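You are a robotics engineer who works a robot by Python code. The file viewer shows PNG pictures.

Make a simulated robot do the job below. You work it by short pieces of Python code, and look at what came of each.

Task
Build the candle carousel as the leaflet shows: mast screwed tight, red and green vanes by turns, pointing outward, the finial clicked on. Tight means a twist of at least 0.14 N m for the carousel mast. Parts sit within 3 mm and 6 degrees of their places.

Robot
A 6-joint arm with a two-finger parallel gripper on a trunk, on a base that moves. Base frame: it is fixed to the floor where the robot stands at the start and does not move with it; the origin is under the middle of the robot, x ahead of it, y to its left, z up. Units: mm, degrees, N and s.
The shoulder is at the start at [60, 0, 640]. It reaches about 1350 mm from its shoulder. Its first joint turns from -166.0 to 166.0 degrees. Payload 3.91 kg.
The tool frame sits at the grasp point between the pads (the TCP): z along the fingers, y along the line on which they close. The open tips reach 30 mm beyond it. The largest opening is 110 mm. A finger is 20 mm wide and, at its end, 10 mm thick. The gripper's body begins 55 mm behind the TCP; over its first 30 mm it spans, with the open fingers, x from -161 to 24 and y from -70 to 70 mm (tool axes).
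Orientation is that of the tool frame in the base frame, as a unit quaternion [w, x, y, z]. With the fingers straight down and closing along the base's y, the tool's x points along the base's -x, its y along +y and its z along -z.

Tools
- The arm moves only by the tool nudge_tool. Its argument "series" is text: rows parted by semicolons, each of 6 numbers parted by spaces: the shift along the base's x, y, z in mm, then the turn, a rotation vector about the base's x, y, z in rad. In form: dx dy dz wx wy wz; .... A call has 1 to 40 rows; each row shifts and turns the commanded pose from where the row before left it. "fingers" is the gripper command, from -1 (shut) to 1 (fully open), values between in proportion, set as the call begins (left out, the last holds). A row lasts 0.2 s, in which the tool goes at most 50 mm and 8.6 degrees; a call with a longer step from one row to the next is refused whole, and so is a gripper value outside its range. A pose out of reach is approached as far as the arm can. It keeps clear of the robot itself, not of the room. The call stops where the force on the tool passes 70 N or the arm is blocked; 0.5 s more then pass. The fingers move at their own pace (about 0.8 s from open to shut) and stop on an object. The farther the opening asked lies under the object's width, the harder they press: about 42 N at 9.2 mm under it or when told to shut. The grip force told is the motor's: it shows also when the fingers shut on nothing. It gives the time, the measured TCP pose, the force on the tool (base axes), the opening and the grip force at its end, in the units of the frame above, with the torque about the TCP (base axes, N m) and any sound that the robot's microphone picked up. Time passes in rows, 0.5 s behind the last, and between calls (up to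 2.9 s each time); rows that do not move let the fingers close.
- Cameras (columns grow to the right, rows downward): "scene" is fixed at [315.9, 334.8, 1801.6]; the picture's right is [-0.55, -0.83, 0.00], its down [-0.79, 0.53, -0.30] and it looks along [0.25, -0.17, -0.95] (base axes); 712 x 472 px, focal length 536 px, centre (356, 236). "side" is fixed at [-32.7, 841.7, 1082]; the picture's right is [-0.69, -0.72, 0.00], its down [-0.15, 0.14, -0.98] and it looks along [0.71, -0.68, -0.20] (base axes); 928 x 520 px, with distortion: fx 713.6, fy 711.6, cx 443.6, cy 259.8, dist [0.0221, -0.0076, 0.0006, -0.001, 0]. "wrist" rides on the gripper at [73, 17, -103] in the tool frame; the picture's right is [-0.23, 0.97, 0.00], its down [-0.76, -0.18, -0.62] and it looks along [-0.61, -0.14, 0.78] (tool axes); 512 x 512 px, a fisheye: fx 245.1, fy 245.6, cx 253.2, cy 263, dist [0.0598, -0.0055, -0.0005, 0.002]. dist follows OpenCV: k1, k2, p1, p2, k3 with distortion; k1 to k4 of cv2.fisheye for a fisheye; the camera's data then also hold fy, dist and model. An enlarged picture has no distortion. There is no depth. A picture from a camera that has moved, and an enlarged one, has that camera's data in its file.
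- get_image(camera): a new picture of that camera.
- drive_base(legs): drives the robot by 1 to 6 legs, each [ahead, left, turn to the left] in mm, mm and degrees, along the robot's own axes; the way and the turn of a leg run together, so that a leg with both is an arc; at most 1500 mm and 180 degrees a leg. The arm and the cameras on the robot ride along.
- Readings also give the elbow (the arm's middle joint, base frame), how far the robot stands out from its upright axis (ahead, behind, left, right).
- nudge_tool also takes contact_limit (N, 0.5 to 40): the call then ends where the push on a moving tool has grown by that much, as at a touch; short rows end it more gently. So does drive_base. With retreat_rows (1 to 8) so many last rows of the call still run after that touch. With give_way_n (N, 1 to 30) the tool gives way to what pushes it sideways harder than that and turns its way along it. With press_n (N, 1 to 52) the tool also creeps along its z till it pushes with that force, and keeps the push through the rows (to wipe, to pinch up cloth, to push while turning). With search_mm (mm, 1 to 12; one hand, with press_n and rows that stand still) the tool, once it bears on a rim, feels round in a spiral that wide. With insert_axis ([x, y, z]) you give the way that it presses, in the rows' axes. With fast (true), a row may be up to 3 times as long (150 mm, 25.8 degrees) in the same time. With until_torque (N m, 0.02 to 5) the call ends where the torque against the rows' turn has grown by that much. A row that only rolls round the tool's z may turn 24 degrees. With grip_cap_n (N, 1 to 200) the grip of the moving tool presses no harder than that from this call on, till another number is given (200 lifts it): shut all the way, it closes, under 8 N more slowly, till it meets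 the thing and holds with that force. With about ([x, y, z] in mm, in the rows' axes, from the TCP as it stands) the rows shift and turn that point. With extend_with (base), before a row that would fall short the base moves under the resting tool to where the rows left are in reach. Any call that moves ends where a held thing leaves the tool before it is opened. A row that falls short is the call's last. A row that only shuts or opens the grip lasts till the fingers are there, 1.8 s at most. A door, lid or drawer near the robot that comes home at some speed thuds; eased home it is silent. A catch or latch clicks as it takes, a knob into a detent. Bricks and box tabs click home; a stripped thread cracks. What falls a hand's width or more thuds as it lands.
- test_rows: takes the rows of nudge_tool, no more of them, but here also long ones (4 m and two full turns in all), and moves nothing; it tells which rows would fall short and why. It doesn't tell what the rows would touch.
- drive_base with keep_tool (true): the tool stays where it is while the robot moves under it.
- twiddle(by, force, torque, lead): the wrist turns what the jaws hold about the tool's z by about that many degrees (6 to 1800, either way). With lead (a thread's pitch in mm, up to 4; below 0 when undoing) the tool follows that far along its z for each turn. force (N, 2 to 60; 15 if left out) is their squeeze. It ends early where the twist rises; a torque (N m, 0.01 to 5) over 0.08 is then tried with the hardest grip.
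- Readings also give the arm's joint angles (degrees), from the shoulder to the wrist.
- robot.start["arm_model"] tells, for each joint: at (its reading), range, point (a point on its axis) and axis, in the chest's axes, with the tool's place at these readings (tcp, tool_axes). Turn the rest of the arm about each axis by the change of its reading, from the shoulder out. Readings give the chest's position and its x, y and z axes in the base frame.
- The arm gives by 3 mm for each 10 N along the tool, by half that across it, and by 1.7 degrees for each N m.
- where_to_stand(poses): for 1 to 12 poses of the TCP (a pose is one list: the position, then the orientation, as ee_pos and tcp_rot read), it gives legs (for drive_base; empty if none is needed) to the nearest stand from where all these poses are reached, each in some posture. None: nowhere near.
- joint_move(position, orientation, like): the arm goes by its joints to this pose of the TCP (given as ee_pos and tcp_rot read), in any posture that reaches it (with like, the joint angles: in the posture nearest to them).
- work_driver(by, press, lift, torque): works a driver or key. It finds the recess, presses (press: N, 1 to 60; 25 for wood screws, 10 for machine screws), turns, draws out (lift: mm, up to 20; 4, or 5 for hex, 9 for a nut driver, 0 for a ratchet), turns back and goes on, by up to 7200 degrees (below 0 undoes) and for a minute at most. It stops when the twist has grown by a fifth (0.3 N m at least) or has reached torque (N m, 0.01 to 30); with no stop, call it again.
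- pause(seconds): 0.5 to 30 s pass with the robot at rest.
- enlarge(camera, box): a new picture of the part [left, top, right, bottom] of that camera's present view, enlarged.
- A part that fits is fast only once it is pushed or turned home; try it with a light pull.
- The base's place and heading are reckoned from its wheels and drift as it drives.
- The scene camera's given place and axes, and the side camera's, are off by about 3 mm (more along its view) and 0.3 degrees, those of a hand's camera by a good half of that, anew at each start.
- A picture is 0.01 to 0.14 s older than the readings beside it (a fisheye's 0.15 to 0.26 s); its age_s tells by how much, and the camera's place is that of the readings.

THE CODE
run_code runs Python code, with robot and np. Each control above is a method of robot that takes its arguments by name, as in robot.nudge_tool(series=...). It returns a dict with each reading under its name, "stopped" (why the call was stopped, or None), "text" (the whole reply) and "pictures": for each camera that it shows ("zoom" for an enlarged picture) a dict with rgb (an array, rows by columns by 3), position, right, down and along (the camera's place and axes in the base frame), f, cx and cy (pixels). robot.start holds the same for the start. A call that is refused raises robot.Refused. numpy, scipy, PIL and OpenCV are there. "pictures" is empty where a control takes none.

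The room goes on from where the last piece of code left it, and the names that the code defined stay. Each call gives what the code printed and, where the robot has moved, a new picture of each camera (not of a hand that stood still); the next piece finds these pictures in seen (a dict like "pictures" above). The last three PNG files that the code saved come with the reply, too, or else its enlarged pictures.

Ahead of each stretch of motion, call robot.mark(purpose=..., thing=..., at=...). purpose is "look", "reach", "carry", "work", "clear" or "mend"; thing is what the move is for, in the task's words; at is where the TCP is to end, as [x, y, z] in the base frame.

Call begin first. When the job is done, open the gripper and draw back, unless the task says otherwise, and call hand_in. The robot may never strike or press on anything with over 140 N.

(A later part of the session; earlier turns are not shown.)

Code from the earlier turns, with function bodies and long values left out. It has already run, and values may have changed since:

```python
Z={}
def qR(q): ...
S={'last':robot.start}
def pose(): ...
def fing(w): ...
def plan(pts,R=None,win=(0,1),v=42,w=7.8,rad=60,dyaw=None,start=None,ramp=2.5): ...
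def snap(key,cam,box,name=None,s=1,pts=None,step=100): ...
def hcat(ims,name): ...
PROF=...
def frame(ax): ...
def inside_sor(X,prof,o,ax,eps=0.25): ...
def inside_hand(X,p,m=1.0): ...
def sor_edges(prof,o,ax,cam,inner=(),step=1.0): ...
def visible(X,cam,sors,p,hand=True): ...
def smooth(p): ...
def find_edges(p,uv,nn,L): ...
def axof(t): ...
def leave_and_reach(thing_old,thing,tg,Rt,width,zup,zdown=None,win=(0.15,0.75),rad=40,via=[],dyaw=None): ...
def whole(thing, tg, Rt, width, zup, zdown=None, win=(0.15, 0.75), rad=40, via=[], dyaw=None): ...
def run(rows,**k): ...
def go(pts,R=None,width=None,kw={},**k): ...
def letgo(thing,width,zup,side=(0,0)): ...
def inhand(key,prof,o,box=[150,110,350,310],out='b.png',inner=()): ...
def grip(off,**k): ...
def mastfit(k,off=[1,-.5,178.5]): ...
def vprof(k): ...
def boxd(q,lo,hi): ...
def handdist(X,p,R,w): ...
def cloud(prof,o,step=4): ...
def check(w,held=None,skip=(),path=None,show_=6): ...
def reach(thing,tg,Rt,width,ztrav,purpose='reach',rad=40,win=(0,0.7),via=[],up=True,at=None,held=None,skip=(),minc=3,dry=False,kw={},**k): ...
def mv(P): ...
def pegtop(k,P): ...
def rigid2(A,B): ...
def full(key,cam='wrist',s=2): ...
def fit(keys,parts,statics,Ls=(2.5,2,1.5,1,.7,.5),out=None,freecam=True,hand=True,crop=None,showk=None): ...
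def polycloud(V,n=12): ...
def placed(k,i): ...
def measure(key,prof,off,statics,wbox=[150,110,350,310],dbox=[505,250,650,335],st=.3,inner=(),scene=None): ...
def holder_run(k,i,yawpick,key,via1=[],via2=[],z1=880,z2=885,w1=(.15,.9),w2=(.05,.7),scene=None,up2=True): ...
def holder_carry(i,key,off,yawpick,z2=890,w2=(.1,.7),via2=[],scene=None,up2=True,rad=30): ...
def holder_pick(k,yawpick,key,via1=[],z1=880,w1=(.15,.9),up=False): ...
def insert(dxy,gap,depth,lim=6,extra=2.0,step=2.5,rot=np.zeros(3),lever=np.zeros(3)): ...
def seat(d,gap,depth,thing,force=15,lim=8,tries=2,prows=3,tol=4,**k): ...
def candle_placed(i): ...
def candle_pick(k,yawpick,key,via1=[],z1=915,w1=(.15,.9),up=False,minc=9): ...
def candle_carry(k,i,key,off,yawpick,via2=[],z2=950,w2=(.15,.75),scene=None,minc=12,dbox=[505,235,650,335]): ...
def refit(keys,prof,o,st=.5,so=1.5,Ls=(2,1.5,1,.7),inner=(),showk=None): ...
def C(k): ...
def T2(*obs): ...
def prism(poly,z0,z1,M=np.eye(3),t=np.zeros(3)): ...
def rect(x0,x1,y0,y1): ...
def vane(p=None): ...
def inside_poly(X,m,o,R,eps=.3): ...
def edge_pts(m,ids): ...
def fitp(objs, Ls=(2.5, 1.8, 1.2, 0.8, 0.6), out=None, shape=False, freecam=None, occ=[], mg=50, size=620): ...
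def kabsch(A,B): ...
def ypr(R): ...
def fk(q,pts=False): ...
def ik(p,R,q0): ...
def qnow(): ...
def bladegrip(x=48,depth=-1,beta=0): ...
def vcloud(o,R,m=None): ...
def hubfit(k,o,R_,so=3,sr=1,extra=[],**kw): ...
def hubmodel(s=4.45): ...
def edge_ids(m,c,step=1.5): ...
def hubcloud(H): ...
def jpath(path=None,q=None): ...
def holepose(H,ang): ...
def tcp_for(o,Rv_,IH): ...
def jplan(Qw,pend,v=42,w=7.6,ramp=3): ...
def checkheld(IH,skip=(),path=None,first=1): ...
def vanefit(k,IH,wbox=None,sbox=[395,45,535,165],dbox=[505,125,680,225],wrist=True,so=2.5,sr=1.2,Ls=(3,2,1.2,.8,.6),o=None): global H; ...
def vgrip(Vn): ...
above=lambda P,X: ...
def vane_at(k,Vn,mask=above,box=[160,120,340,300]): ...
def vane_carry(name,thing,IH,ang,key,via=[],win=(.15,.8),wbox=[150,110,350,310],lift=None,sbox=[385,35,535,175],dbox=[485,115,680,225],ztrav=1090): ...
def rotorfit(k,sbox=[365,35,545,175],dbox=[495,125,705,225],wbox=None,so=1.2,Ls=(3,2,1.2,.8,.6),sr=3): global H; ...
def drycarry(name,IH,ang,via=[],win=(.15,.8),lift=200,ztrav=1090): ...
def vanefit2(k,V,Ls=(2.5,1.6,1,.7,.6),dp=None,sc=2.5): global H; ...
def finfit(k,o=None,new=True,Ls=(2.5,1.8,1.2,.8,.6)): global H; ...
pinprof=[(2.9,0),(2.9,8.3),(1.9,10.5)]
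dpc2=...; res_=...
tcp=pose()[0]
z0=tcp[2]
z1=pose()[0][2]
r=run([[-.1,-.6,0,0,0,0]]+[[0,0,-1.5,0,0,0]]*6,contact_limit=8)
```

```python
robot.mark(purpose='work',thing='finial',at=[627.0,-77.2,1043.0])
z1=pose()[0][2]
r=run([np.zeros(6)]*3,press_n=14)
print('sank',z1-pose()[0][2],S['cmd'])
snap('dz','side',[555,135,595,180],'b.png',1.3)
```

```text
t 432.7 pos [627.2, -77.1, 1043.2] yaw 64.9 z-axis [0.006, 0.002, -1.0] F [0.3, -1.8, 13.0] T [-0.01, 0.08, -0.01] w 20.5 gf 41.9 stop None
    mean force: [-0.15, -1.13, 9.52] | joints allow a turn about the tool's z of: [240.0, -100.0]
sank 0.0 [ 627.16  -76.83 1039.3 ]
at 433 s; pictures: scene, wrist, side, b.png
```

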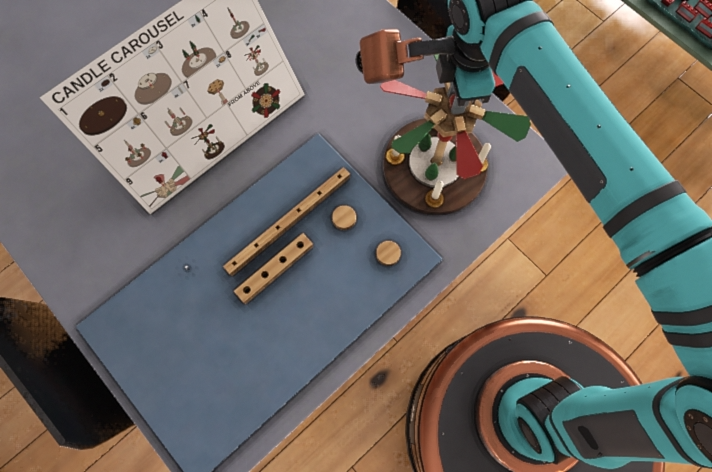

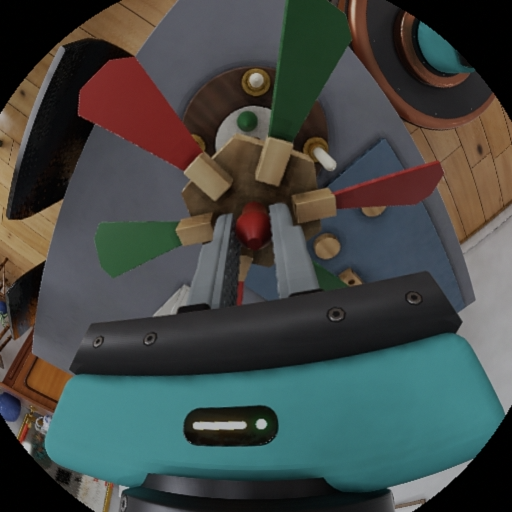

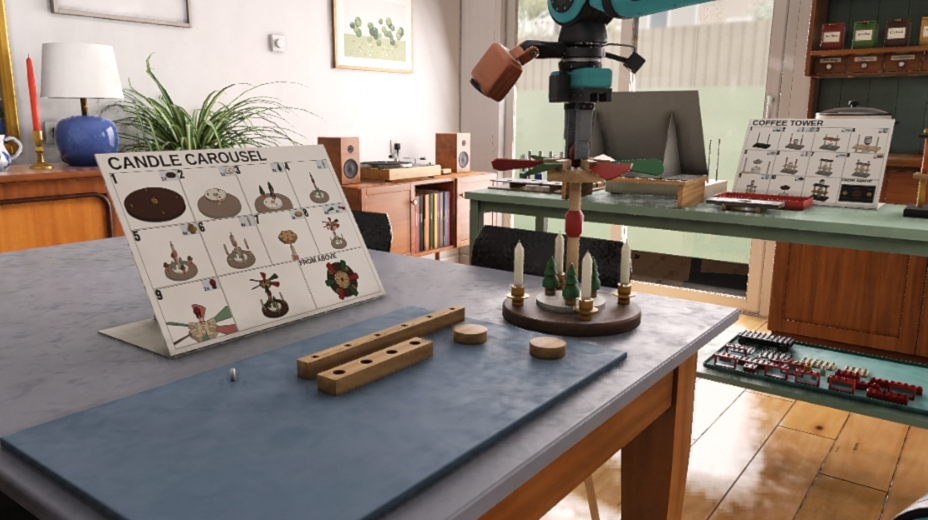

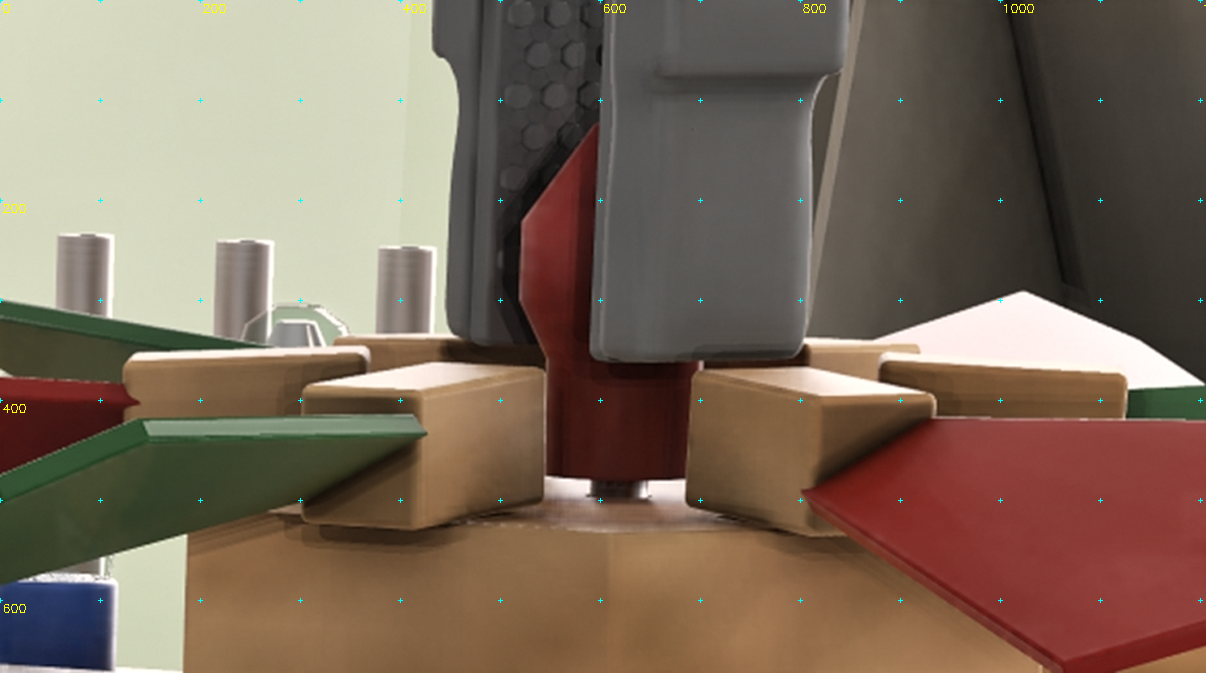

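```python
robot.mark(purpose='work',thing='finial',at=[627.0,-77.3,1043.4])
z1=pose()[0][2]
r=run([[0,-.2,2.5,0,0,0],[0,-.2,2.0,0,0,0]]+[np.zeros(6)]*3)
print('rose',pose()[0][2]-z1)
snap('dz','side',[555,135,595,180],'b.png',1.3)
```

```text
t 433.8 pos [627.2, -77.0, 1043.2] yaw 64.9 z-axis [0.006, 0.002, -1.0] F [0.7, -1.8, 2.9] T [-0.05, 0.0, -0.01] w 20.5 gf 41.6 stop None
    mean force: [0.11, -1.59, 3.99] | joints allow a turn about the tool's z of: [240.0, -100.0]
    meas-cmd [ 0.04  0.23 -0.6 ]
rose 0.0
at 434 s; pictures: scene, wrist, side, b.png
```

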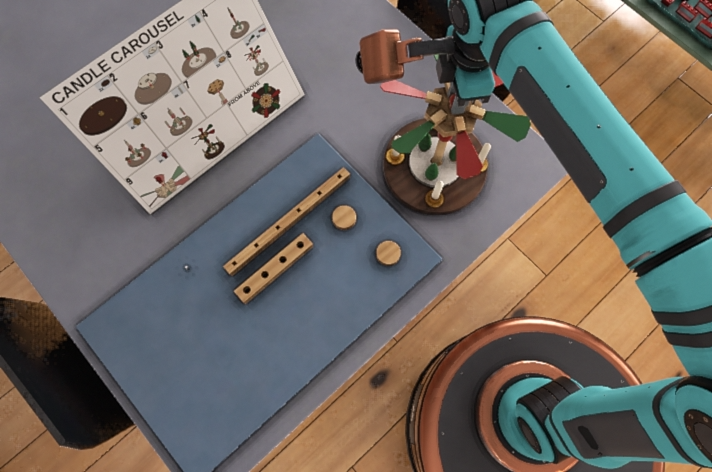

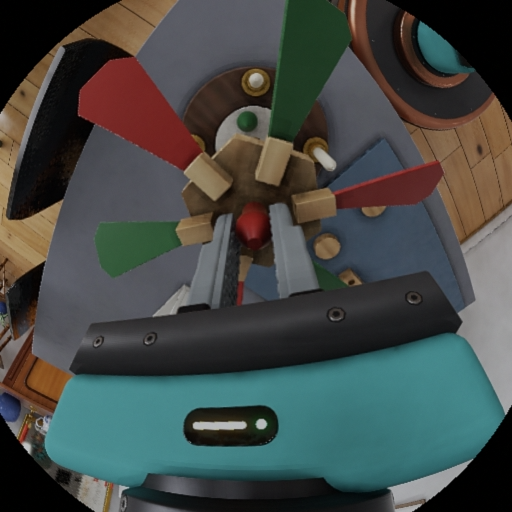

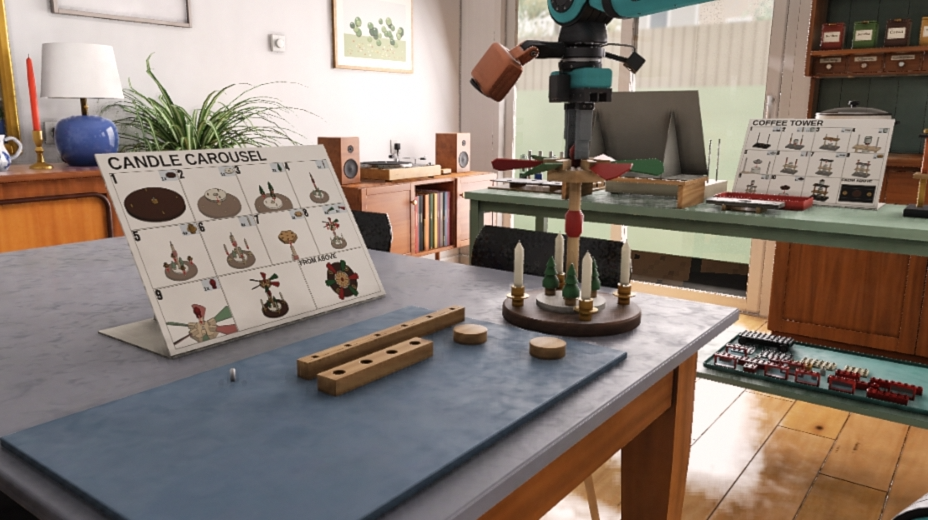

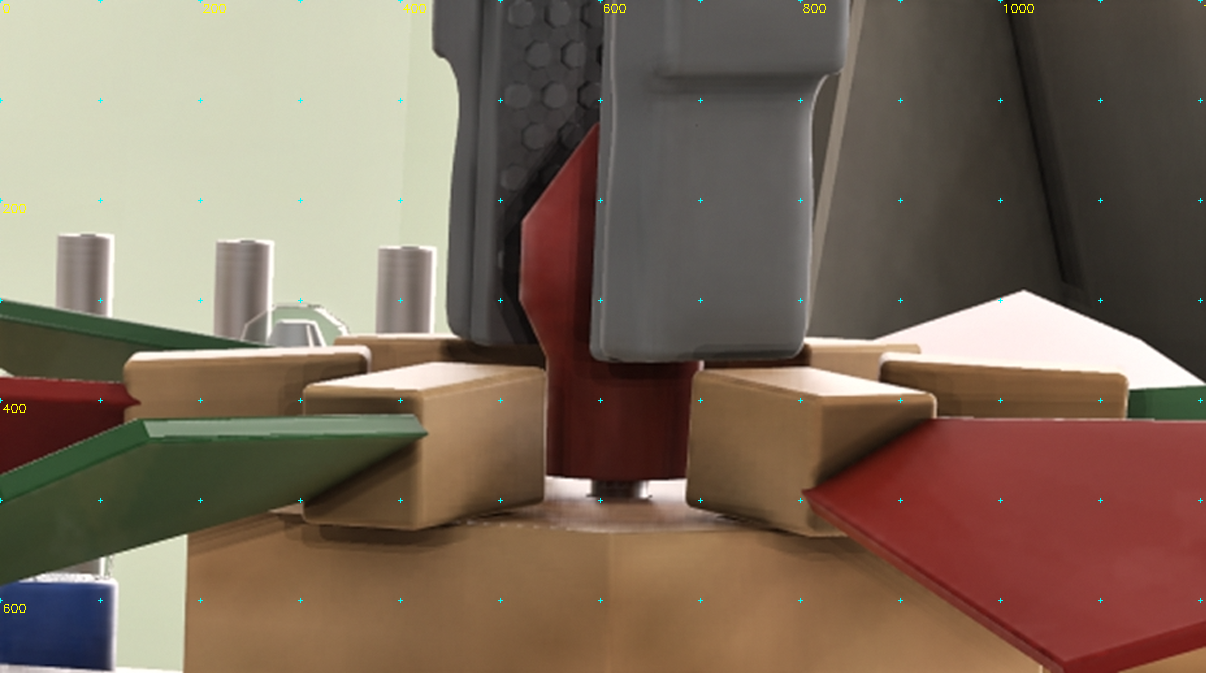

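```python
r=run([[0,-.5,1.1,0,0,0],[0,-.3,1.1,0,0,0]]+[np.zeros(6)]*3)
print('rose',pose()[0][2]-z1)
snap('dz','side',[555,135,595,180],'b.png',1.3)
```

```text
t 434.9 pos [627.2, -77.5, 1043.2] yaw 64.9 z-axis [0.005, 0.003, -1.0] F [-0.2, 0.4, -2.3] T [0.04, -0.04, 0.01] w 20.5 gf 41.7 stop None
    mean force: [0.3, 0.11, -1.9] | joints allow a turn about the tool's z of: [240.0, -100.0]
    meas-cmd [ 0.04  0.53 -2.8 ]
rose 0.0
at 435 s; pictures: scene, wrist, side, b.png
```

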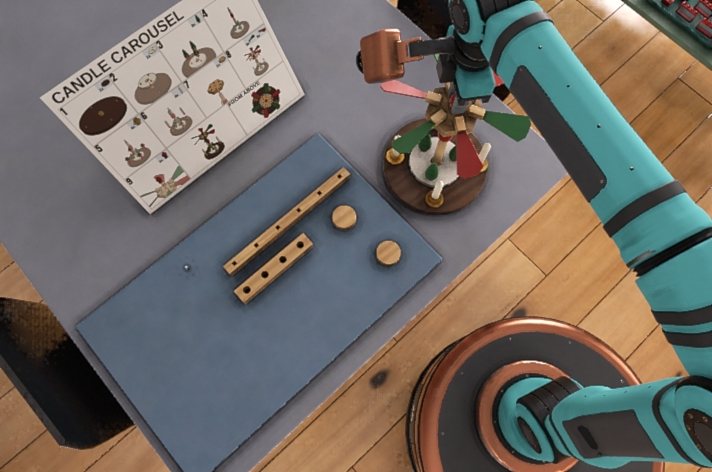

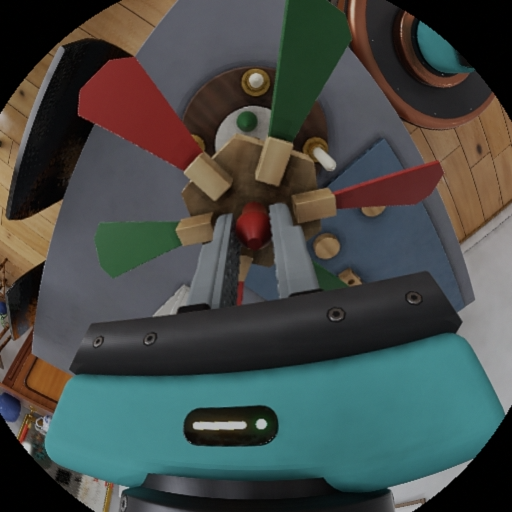

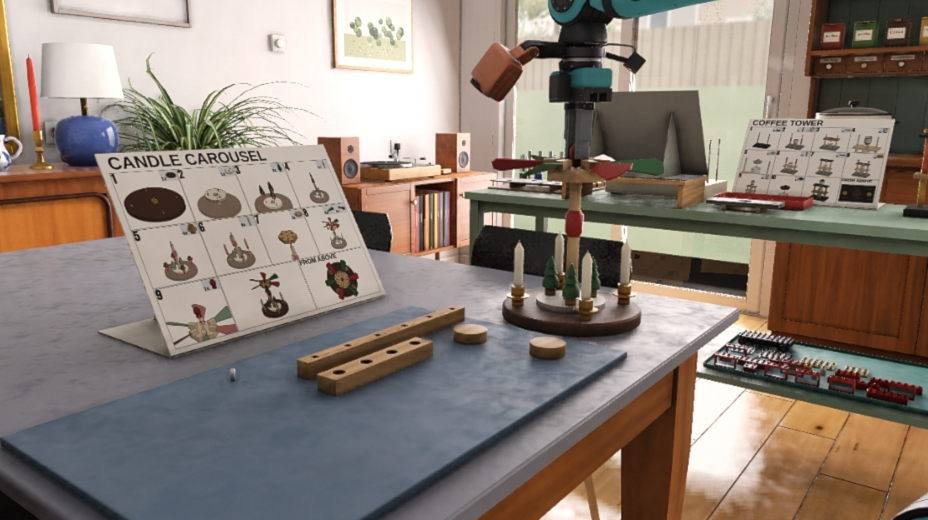

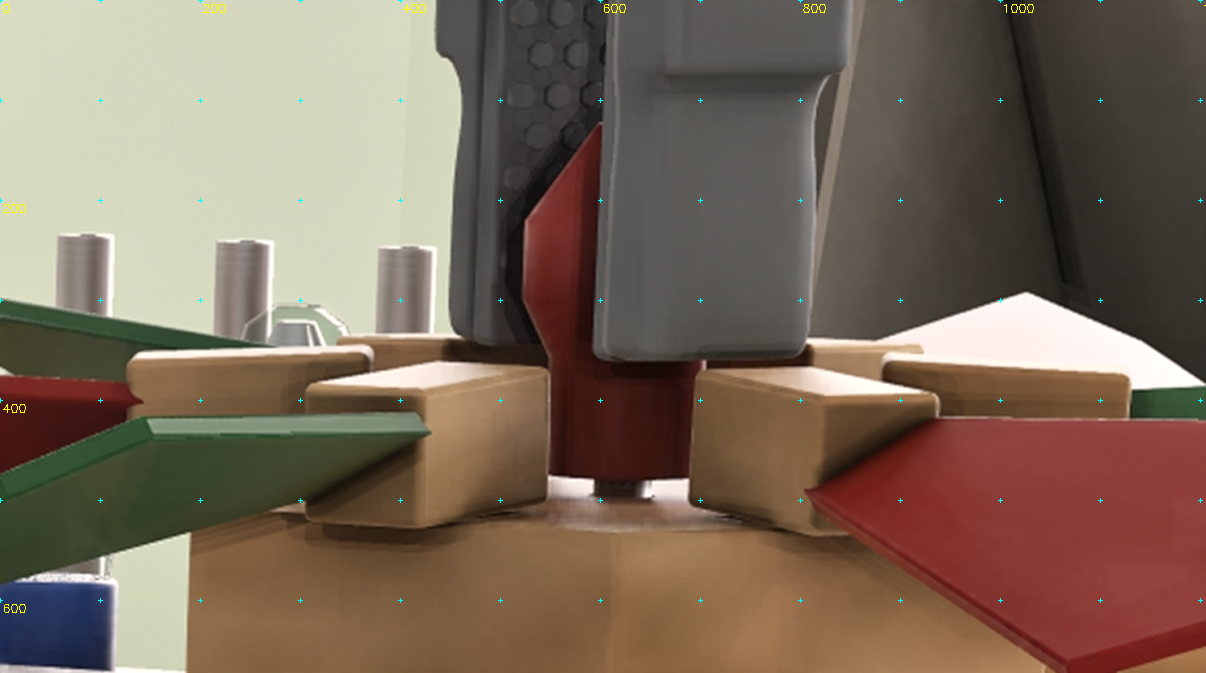

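```python
tcp,R=pose();end=np.array([500,-230,1170.])
rows=plan([[tcp[0],tcp[1],1150],end],R,start=(tcp,R),rad=45,ramp=2)
m=check(28,None,('table','mat','mast'))
print(robot.test_rows(series=';'.join(' '.join('%.4f'%v for v in r_) for r_ in rows))['text'])
robot.mark(purpose='clear',thing='finial',at=end.tolist())
r=run([[0,0,-.5,0,0,0],np.zeros(6)]+list(rows[:5]),fingers=fing(28))
r=run(list(rows[5:])+[np.zeros(6)],fingers=fing(70)) if False else r
print(len(rows),np.cumsum(rows[:,:3],0).round())
```

```text
clearance: P4/finger 1@0, P5/finger 3@0, P1/finger 9@0, P0/finger 9@0, P2/finger 9@0, P3/finger 10@0 rows 9
every row is in reach
t 437.3 pos [579.7, -134.4, 1159.8] yaw 65.3 z-axis [0.001, 0.006, -1.0] F [0.3, -0.5, -0.1] T [-0.01, 0.02, 0.0] w 28.4 gf 0.0 stop None
    joints allow a turn about the tool's z of: [250.0, -90.0]
    meas-cmd [0.15 0.51 0.81]
9 [[   0.    0.   10.]
 [   0.    0.   42.]
 [  -2.   -2.   83.]
 [ -21.  -25.  109.]
 [ -48.  -57.  114.]
 [ -74.  -89.  118.]
 [-101. -121.  123.]
 [-121. -145.  126.]
 [-127. -152.  127.]]
at 437 s; pictures: scene, wrist, side
```

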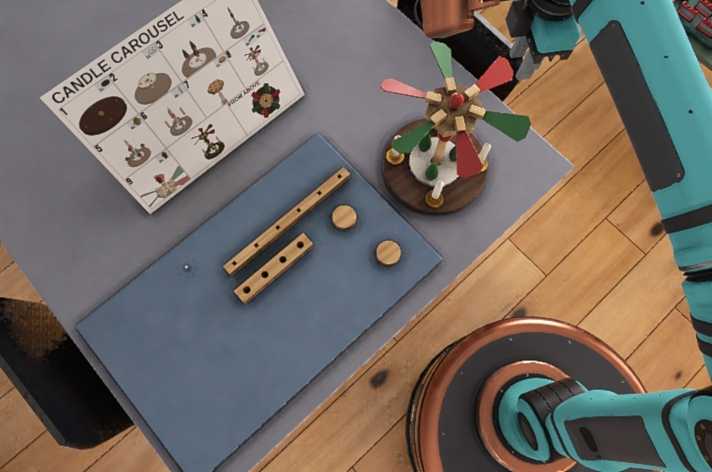

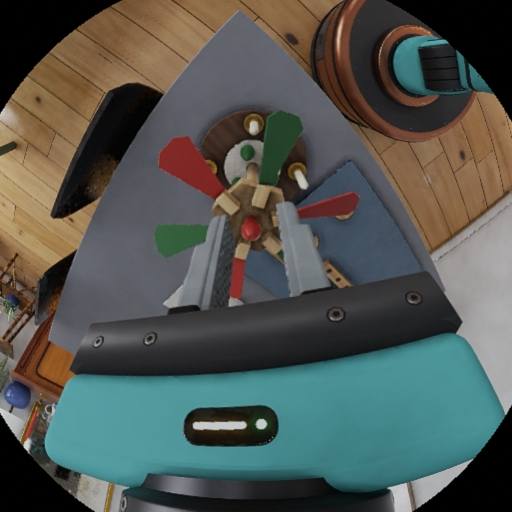

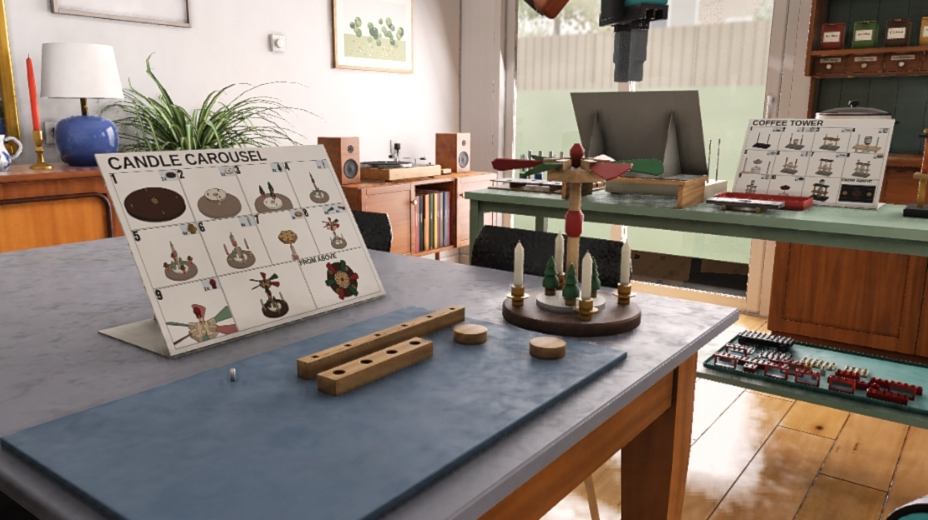

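```python
rotorfit('70',sbox=[365,25,545,195],dbox=[480,125,690,225])
snap('dA','side',[440,125,720,345],'b.png',1.7)
snap('sA','scene',[365,30,545,220],None,2)
snap('dL','side',[235,250,385,325],None,1.3)
hcat([Z['sA']['rgb'],Z['dL']['rgb']],'c.png')
```

```text
hub [626.53 -76.18 980.04] [-24.5   0.6   0.8]
0 [601.07 -95.85 998.58] [-145.3    2.1    1.1] rel [0.02 0.95 0.78] [-0.7  1.7  2. ]
1 [ 629.81 -109.05  999.27] [-84.3   2.3  -0. ] rel [0.7  0.09 1.79] [0.3 1.4 0. ]
2 [623.49 -44.41 999.61] [95.4  2.7  0.1] rel [0.24 0.03 1.03] [-0.1  3.6 -0. ]
3 [652.57 -57.57 999.73] [35.2  2.7  0.3] rel [0.14 0.34 1.46] [-0.4  3.1 -0.6]
4 [656.26 -90.48 999.02] [-24.6   2.4   0.3] rel [ 0.79 -0.41  1.31] [-0.1  1.8 -0.4]
5 [596.92 -62.92 999.51] [155.2   2.7   0.7] rel [ 0.64 -0.03  1.16] [-0.2  3.2  1.5]
at 437 s; pictures: a.png, b.png
```

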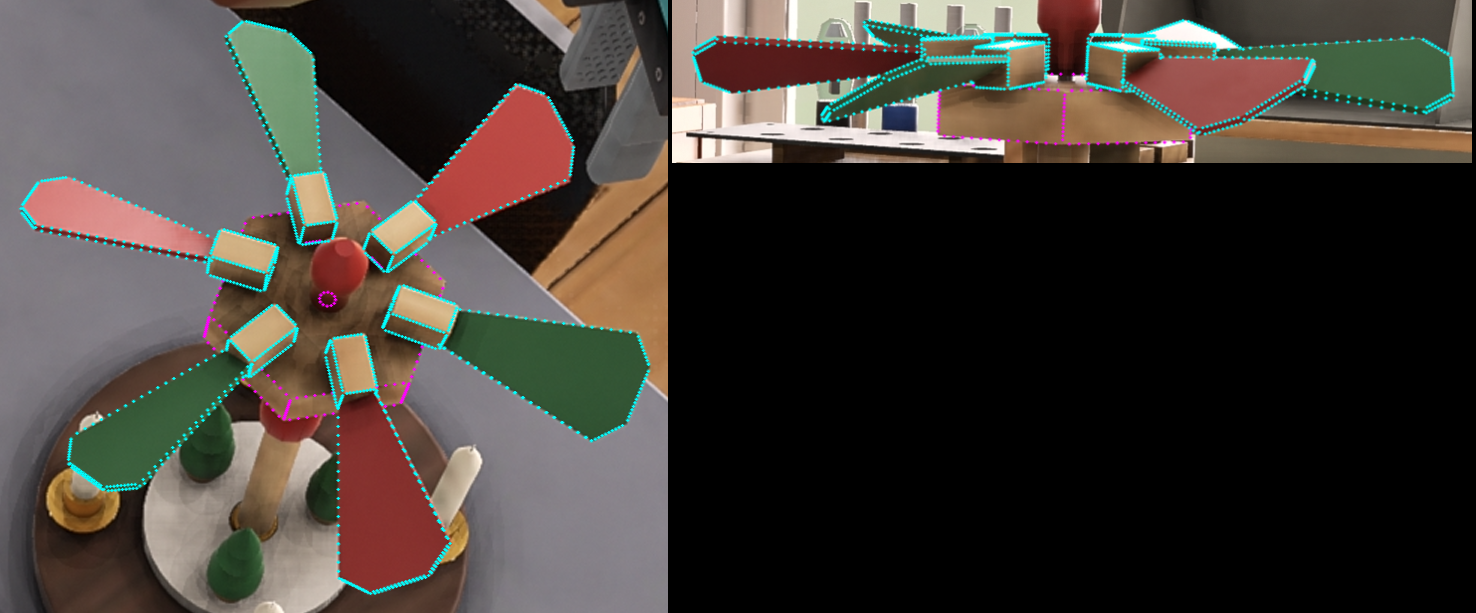

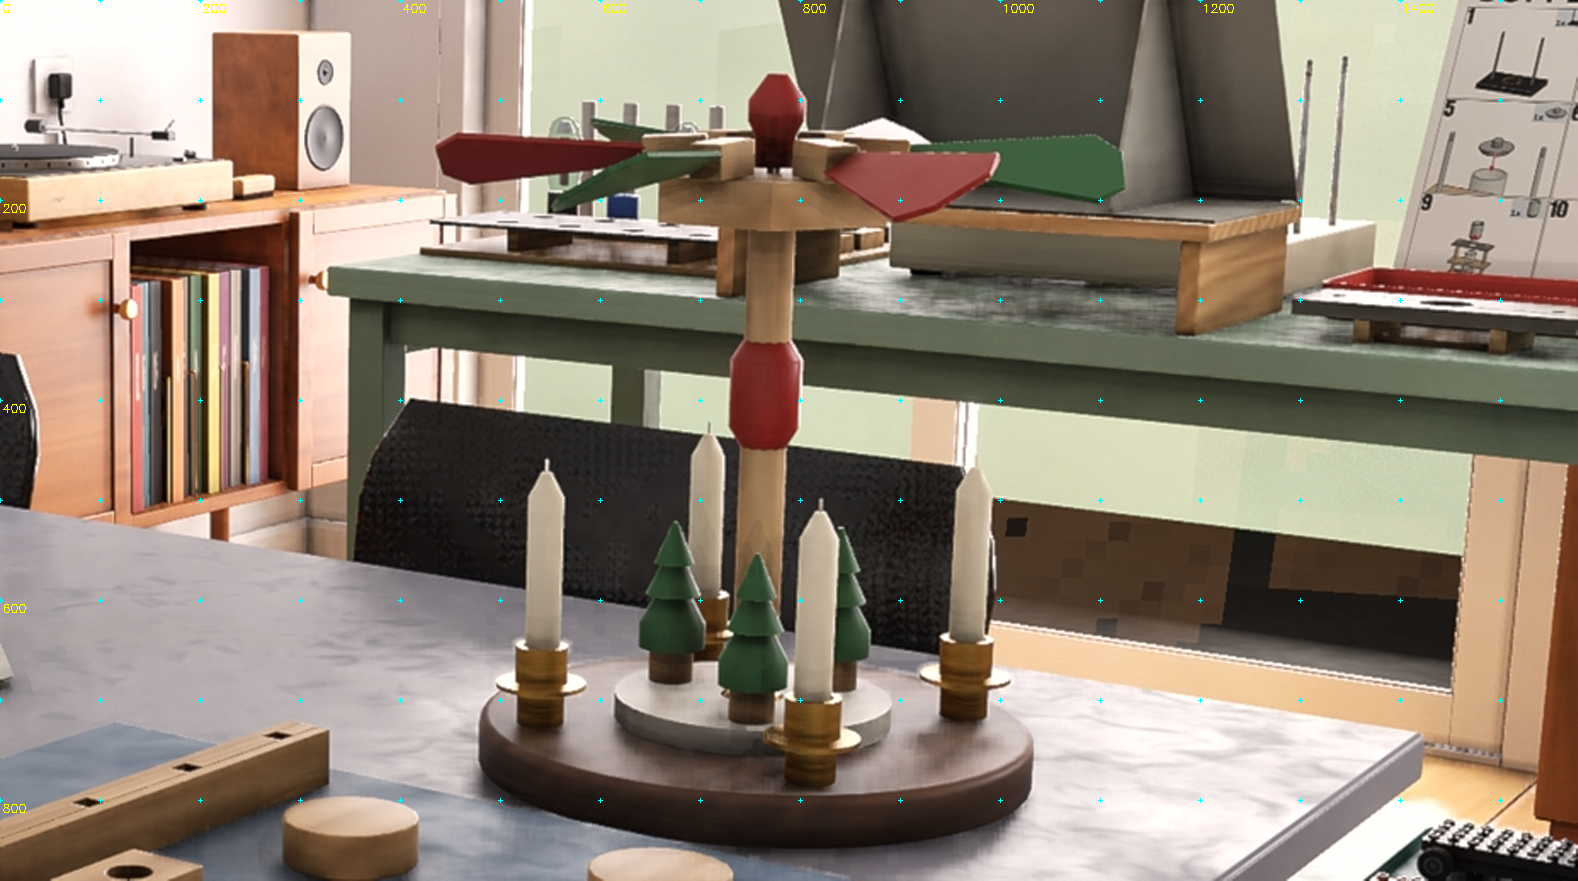

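```python
snap('dB','side',[500,235,645,335],'z1.png',1.7)
snap('sL','scene',[175,65,305,175],'z2.png',1.8)
snap('sA','scene',[365,30,545,220],'z3.png',2)
```

```text
at 437 s; pictures: z1.png, z2.png, z3.png
```

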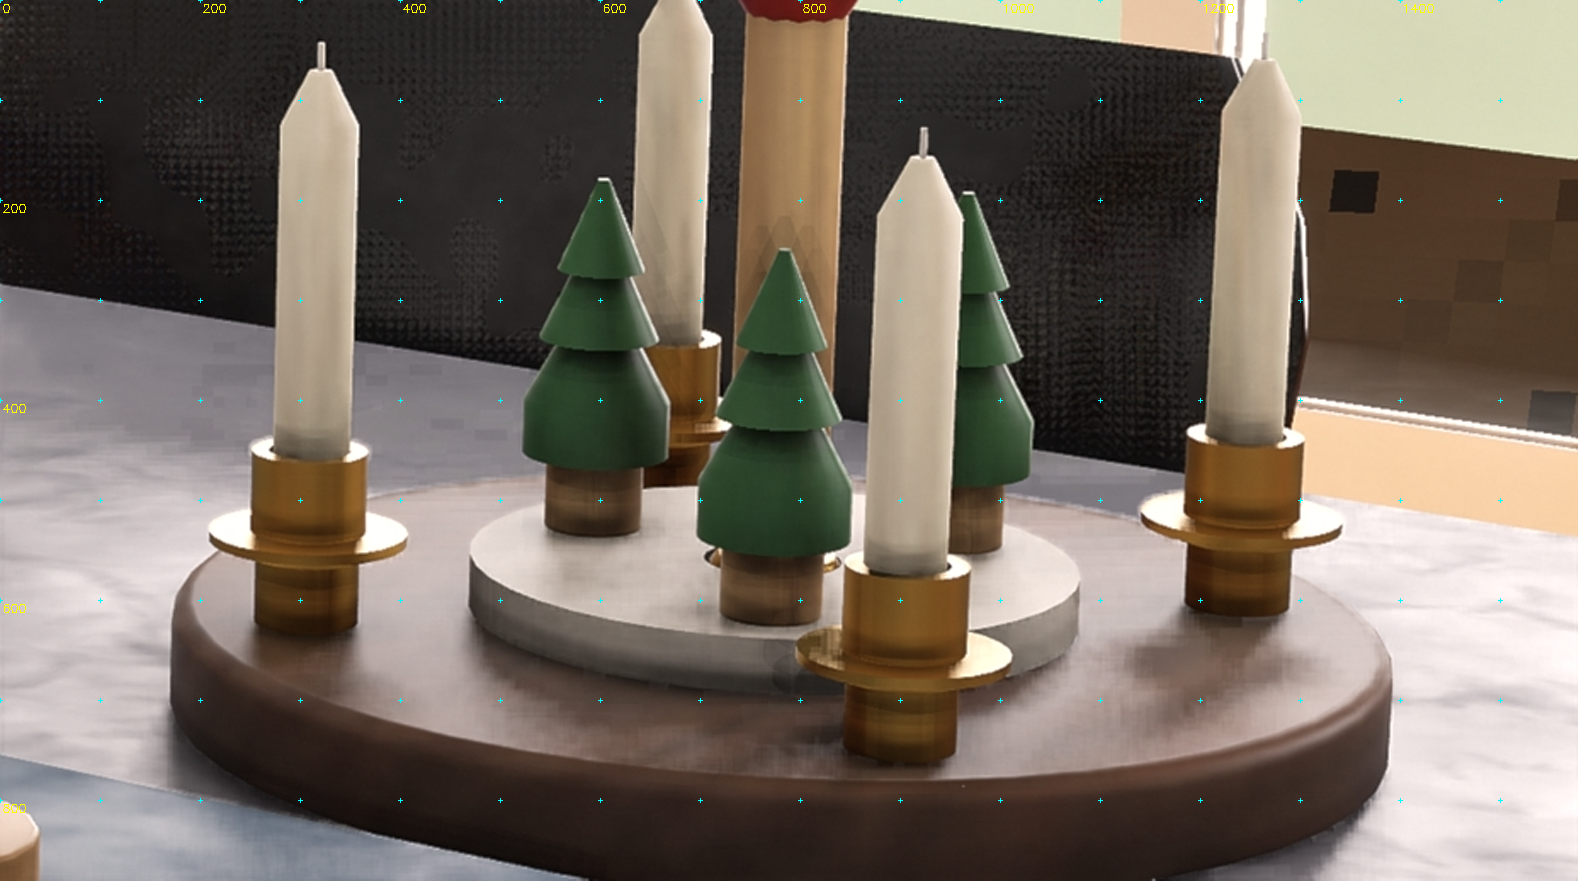

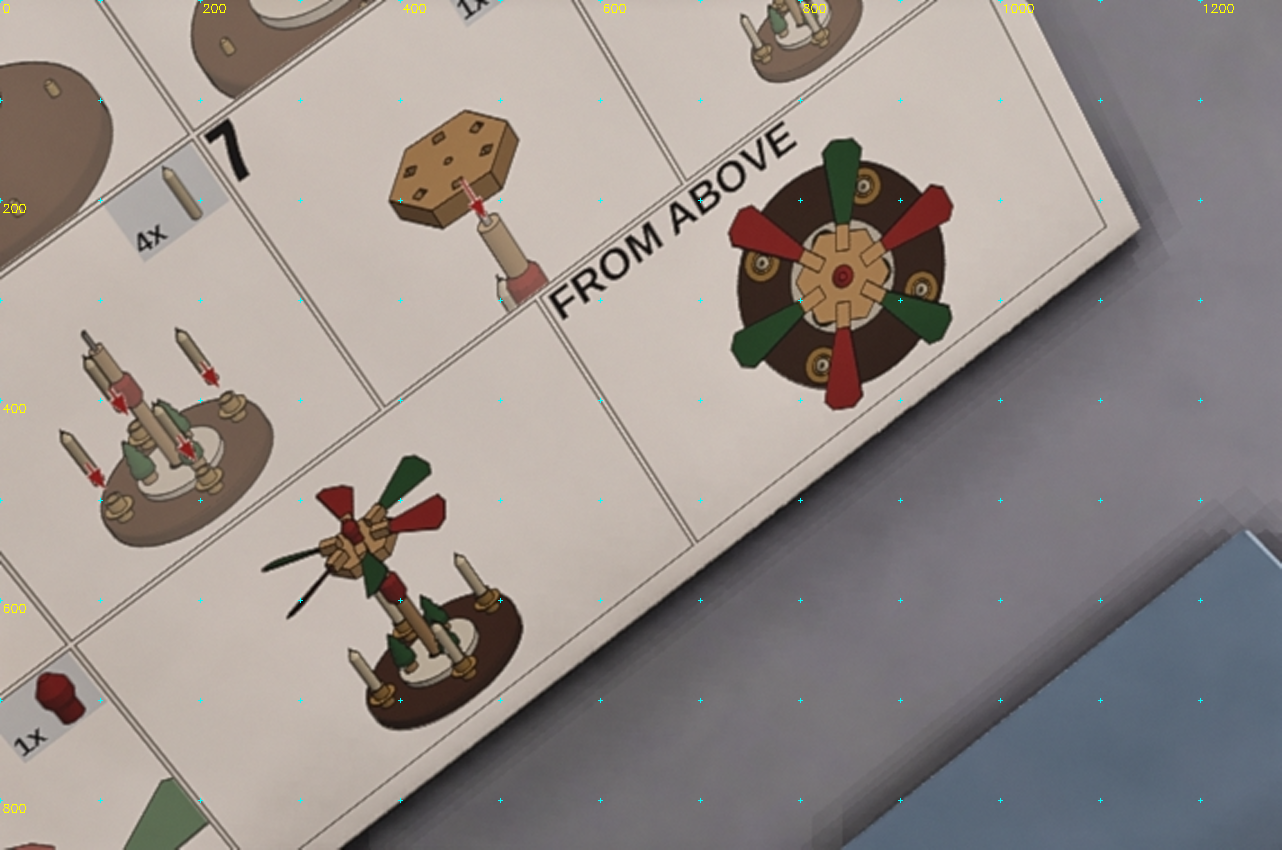

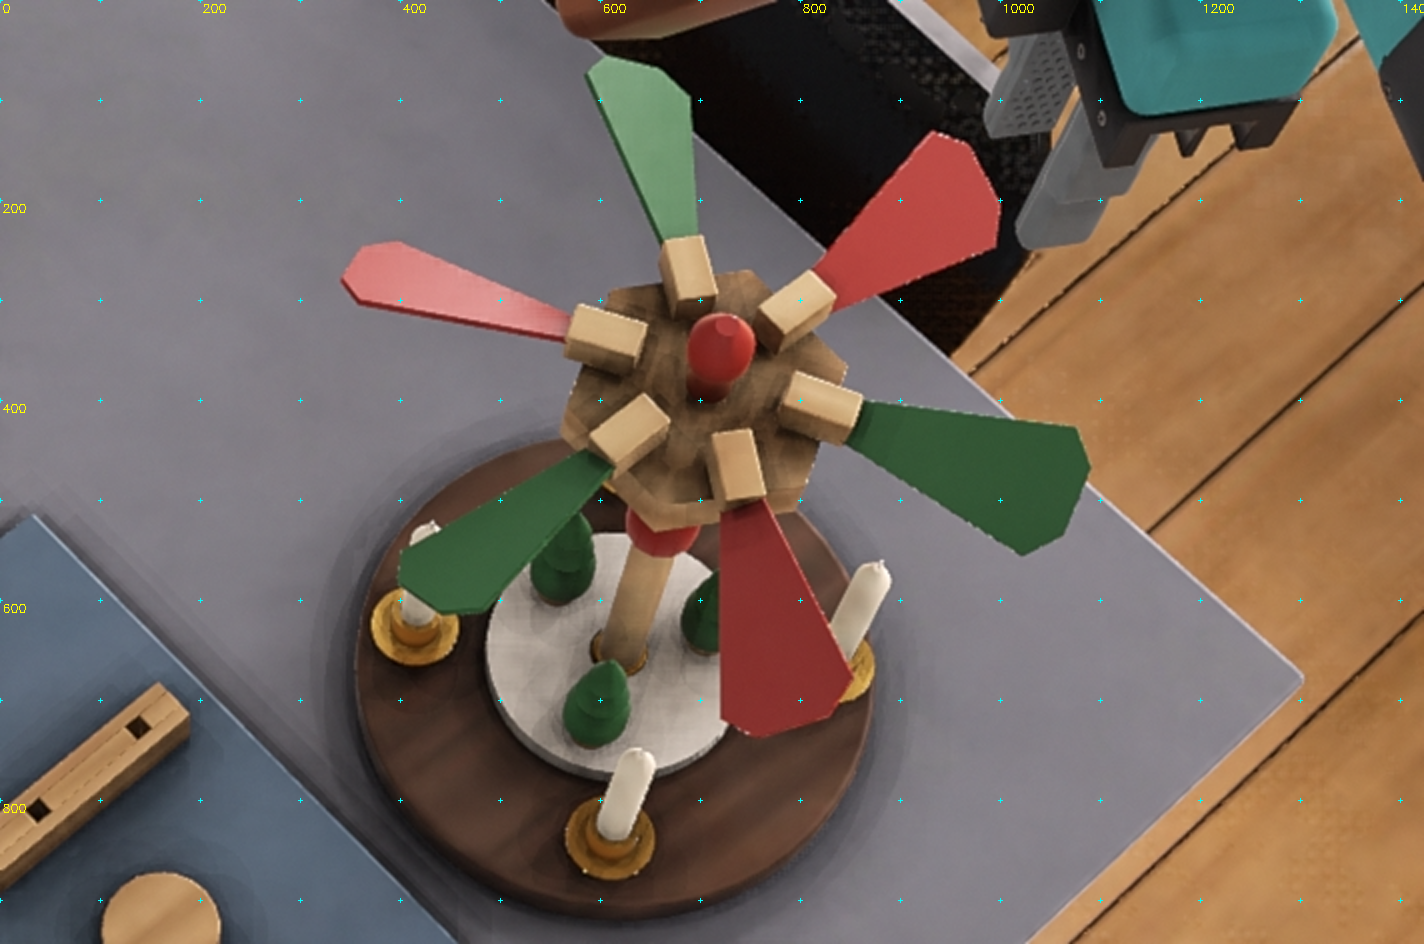

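```python
c=S['cmd'];end=np.array([490,-240,1185.])
rows=plan([end],pose()[1],start=(c.copy(),pose()[1]),ramp=2)
m=check(110,None,('table','mat'));assert m>60
robot.mark(purpose='clear',thing='candle carousel',at=end.tolist())
r=run(list(rows)+[np.zeros(6)],fingers=1)
snap('dA','side',[440,125,720,345],'b.png',1.3)
```

```text
clearance: P1/finger 117@0, P0/finger 123@0, P5/finger 127@0, P4/finger 129@0, hub/finger 134@0, mast/finger 139@0 rows 6
t 439.0 pos [489.5, -241.7, 1184.5] yaw 65.4 z-axis [0.0, 0.007, -1.0] F [-1.0, 0.5, 0.2] T [0.0, -0.02, 0.02] w 110.0 gf 0.2 stop None
    joints allow a turn about the tool's z of: [260.0, -70.0]
    meas-cmd [-0.5 -1.7 -0.5]
at 439 s; pictures: scene, wrist, side, b.png
```

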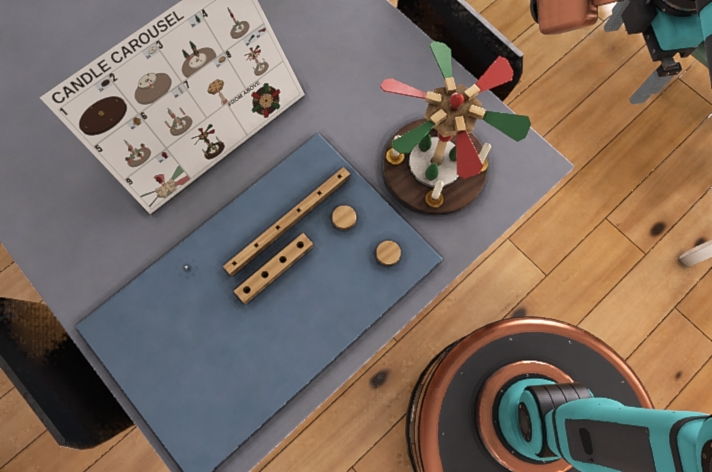

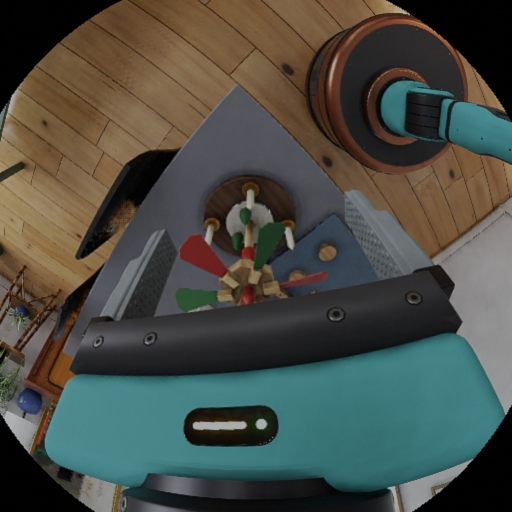

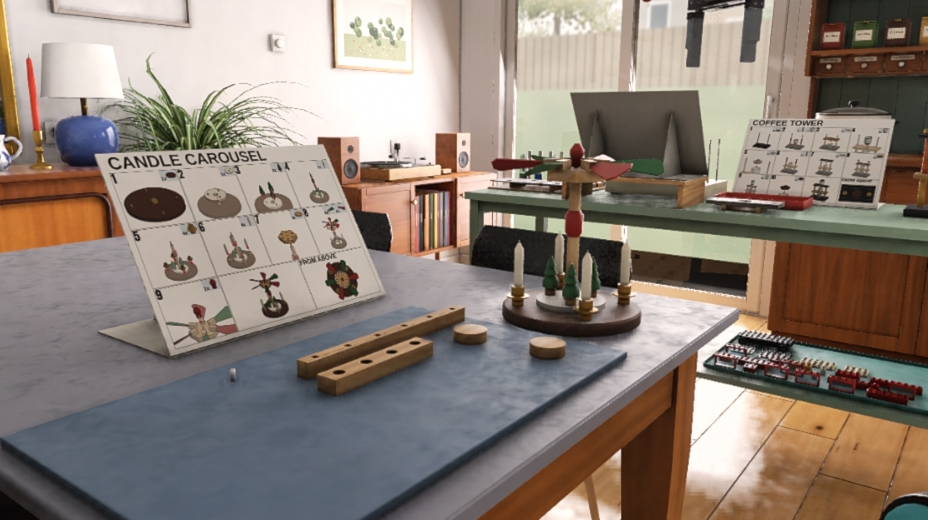

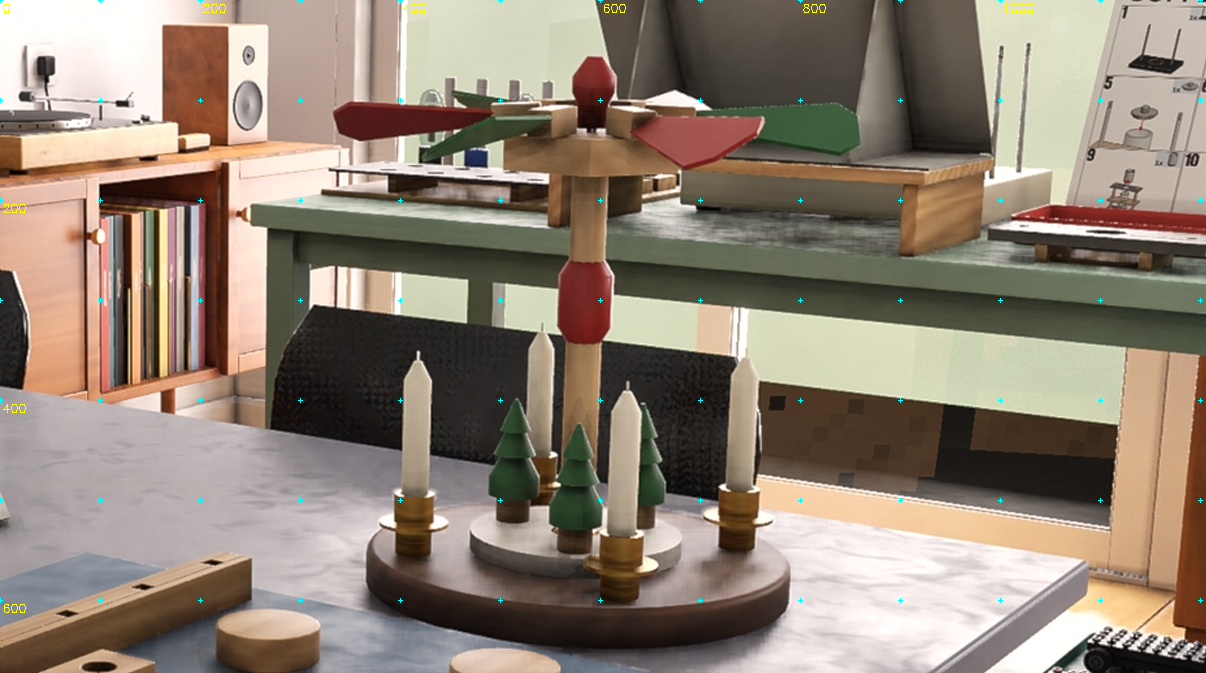

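Request:
hand_in()

```text
Handed in.
```

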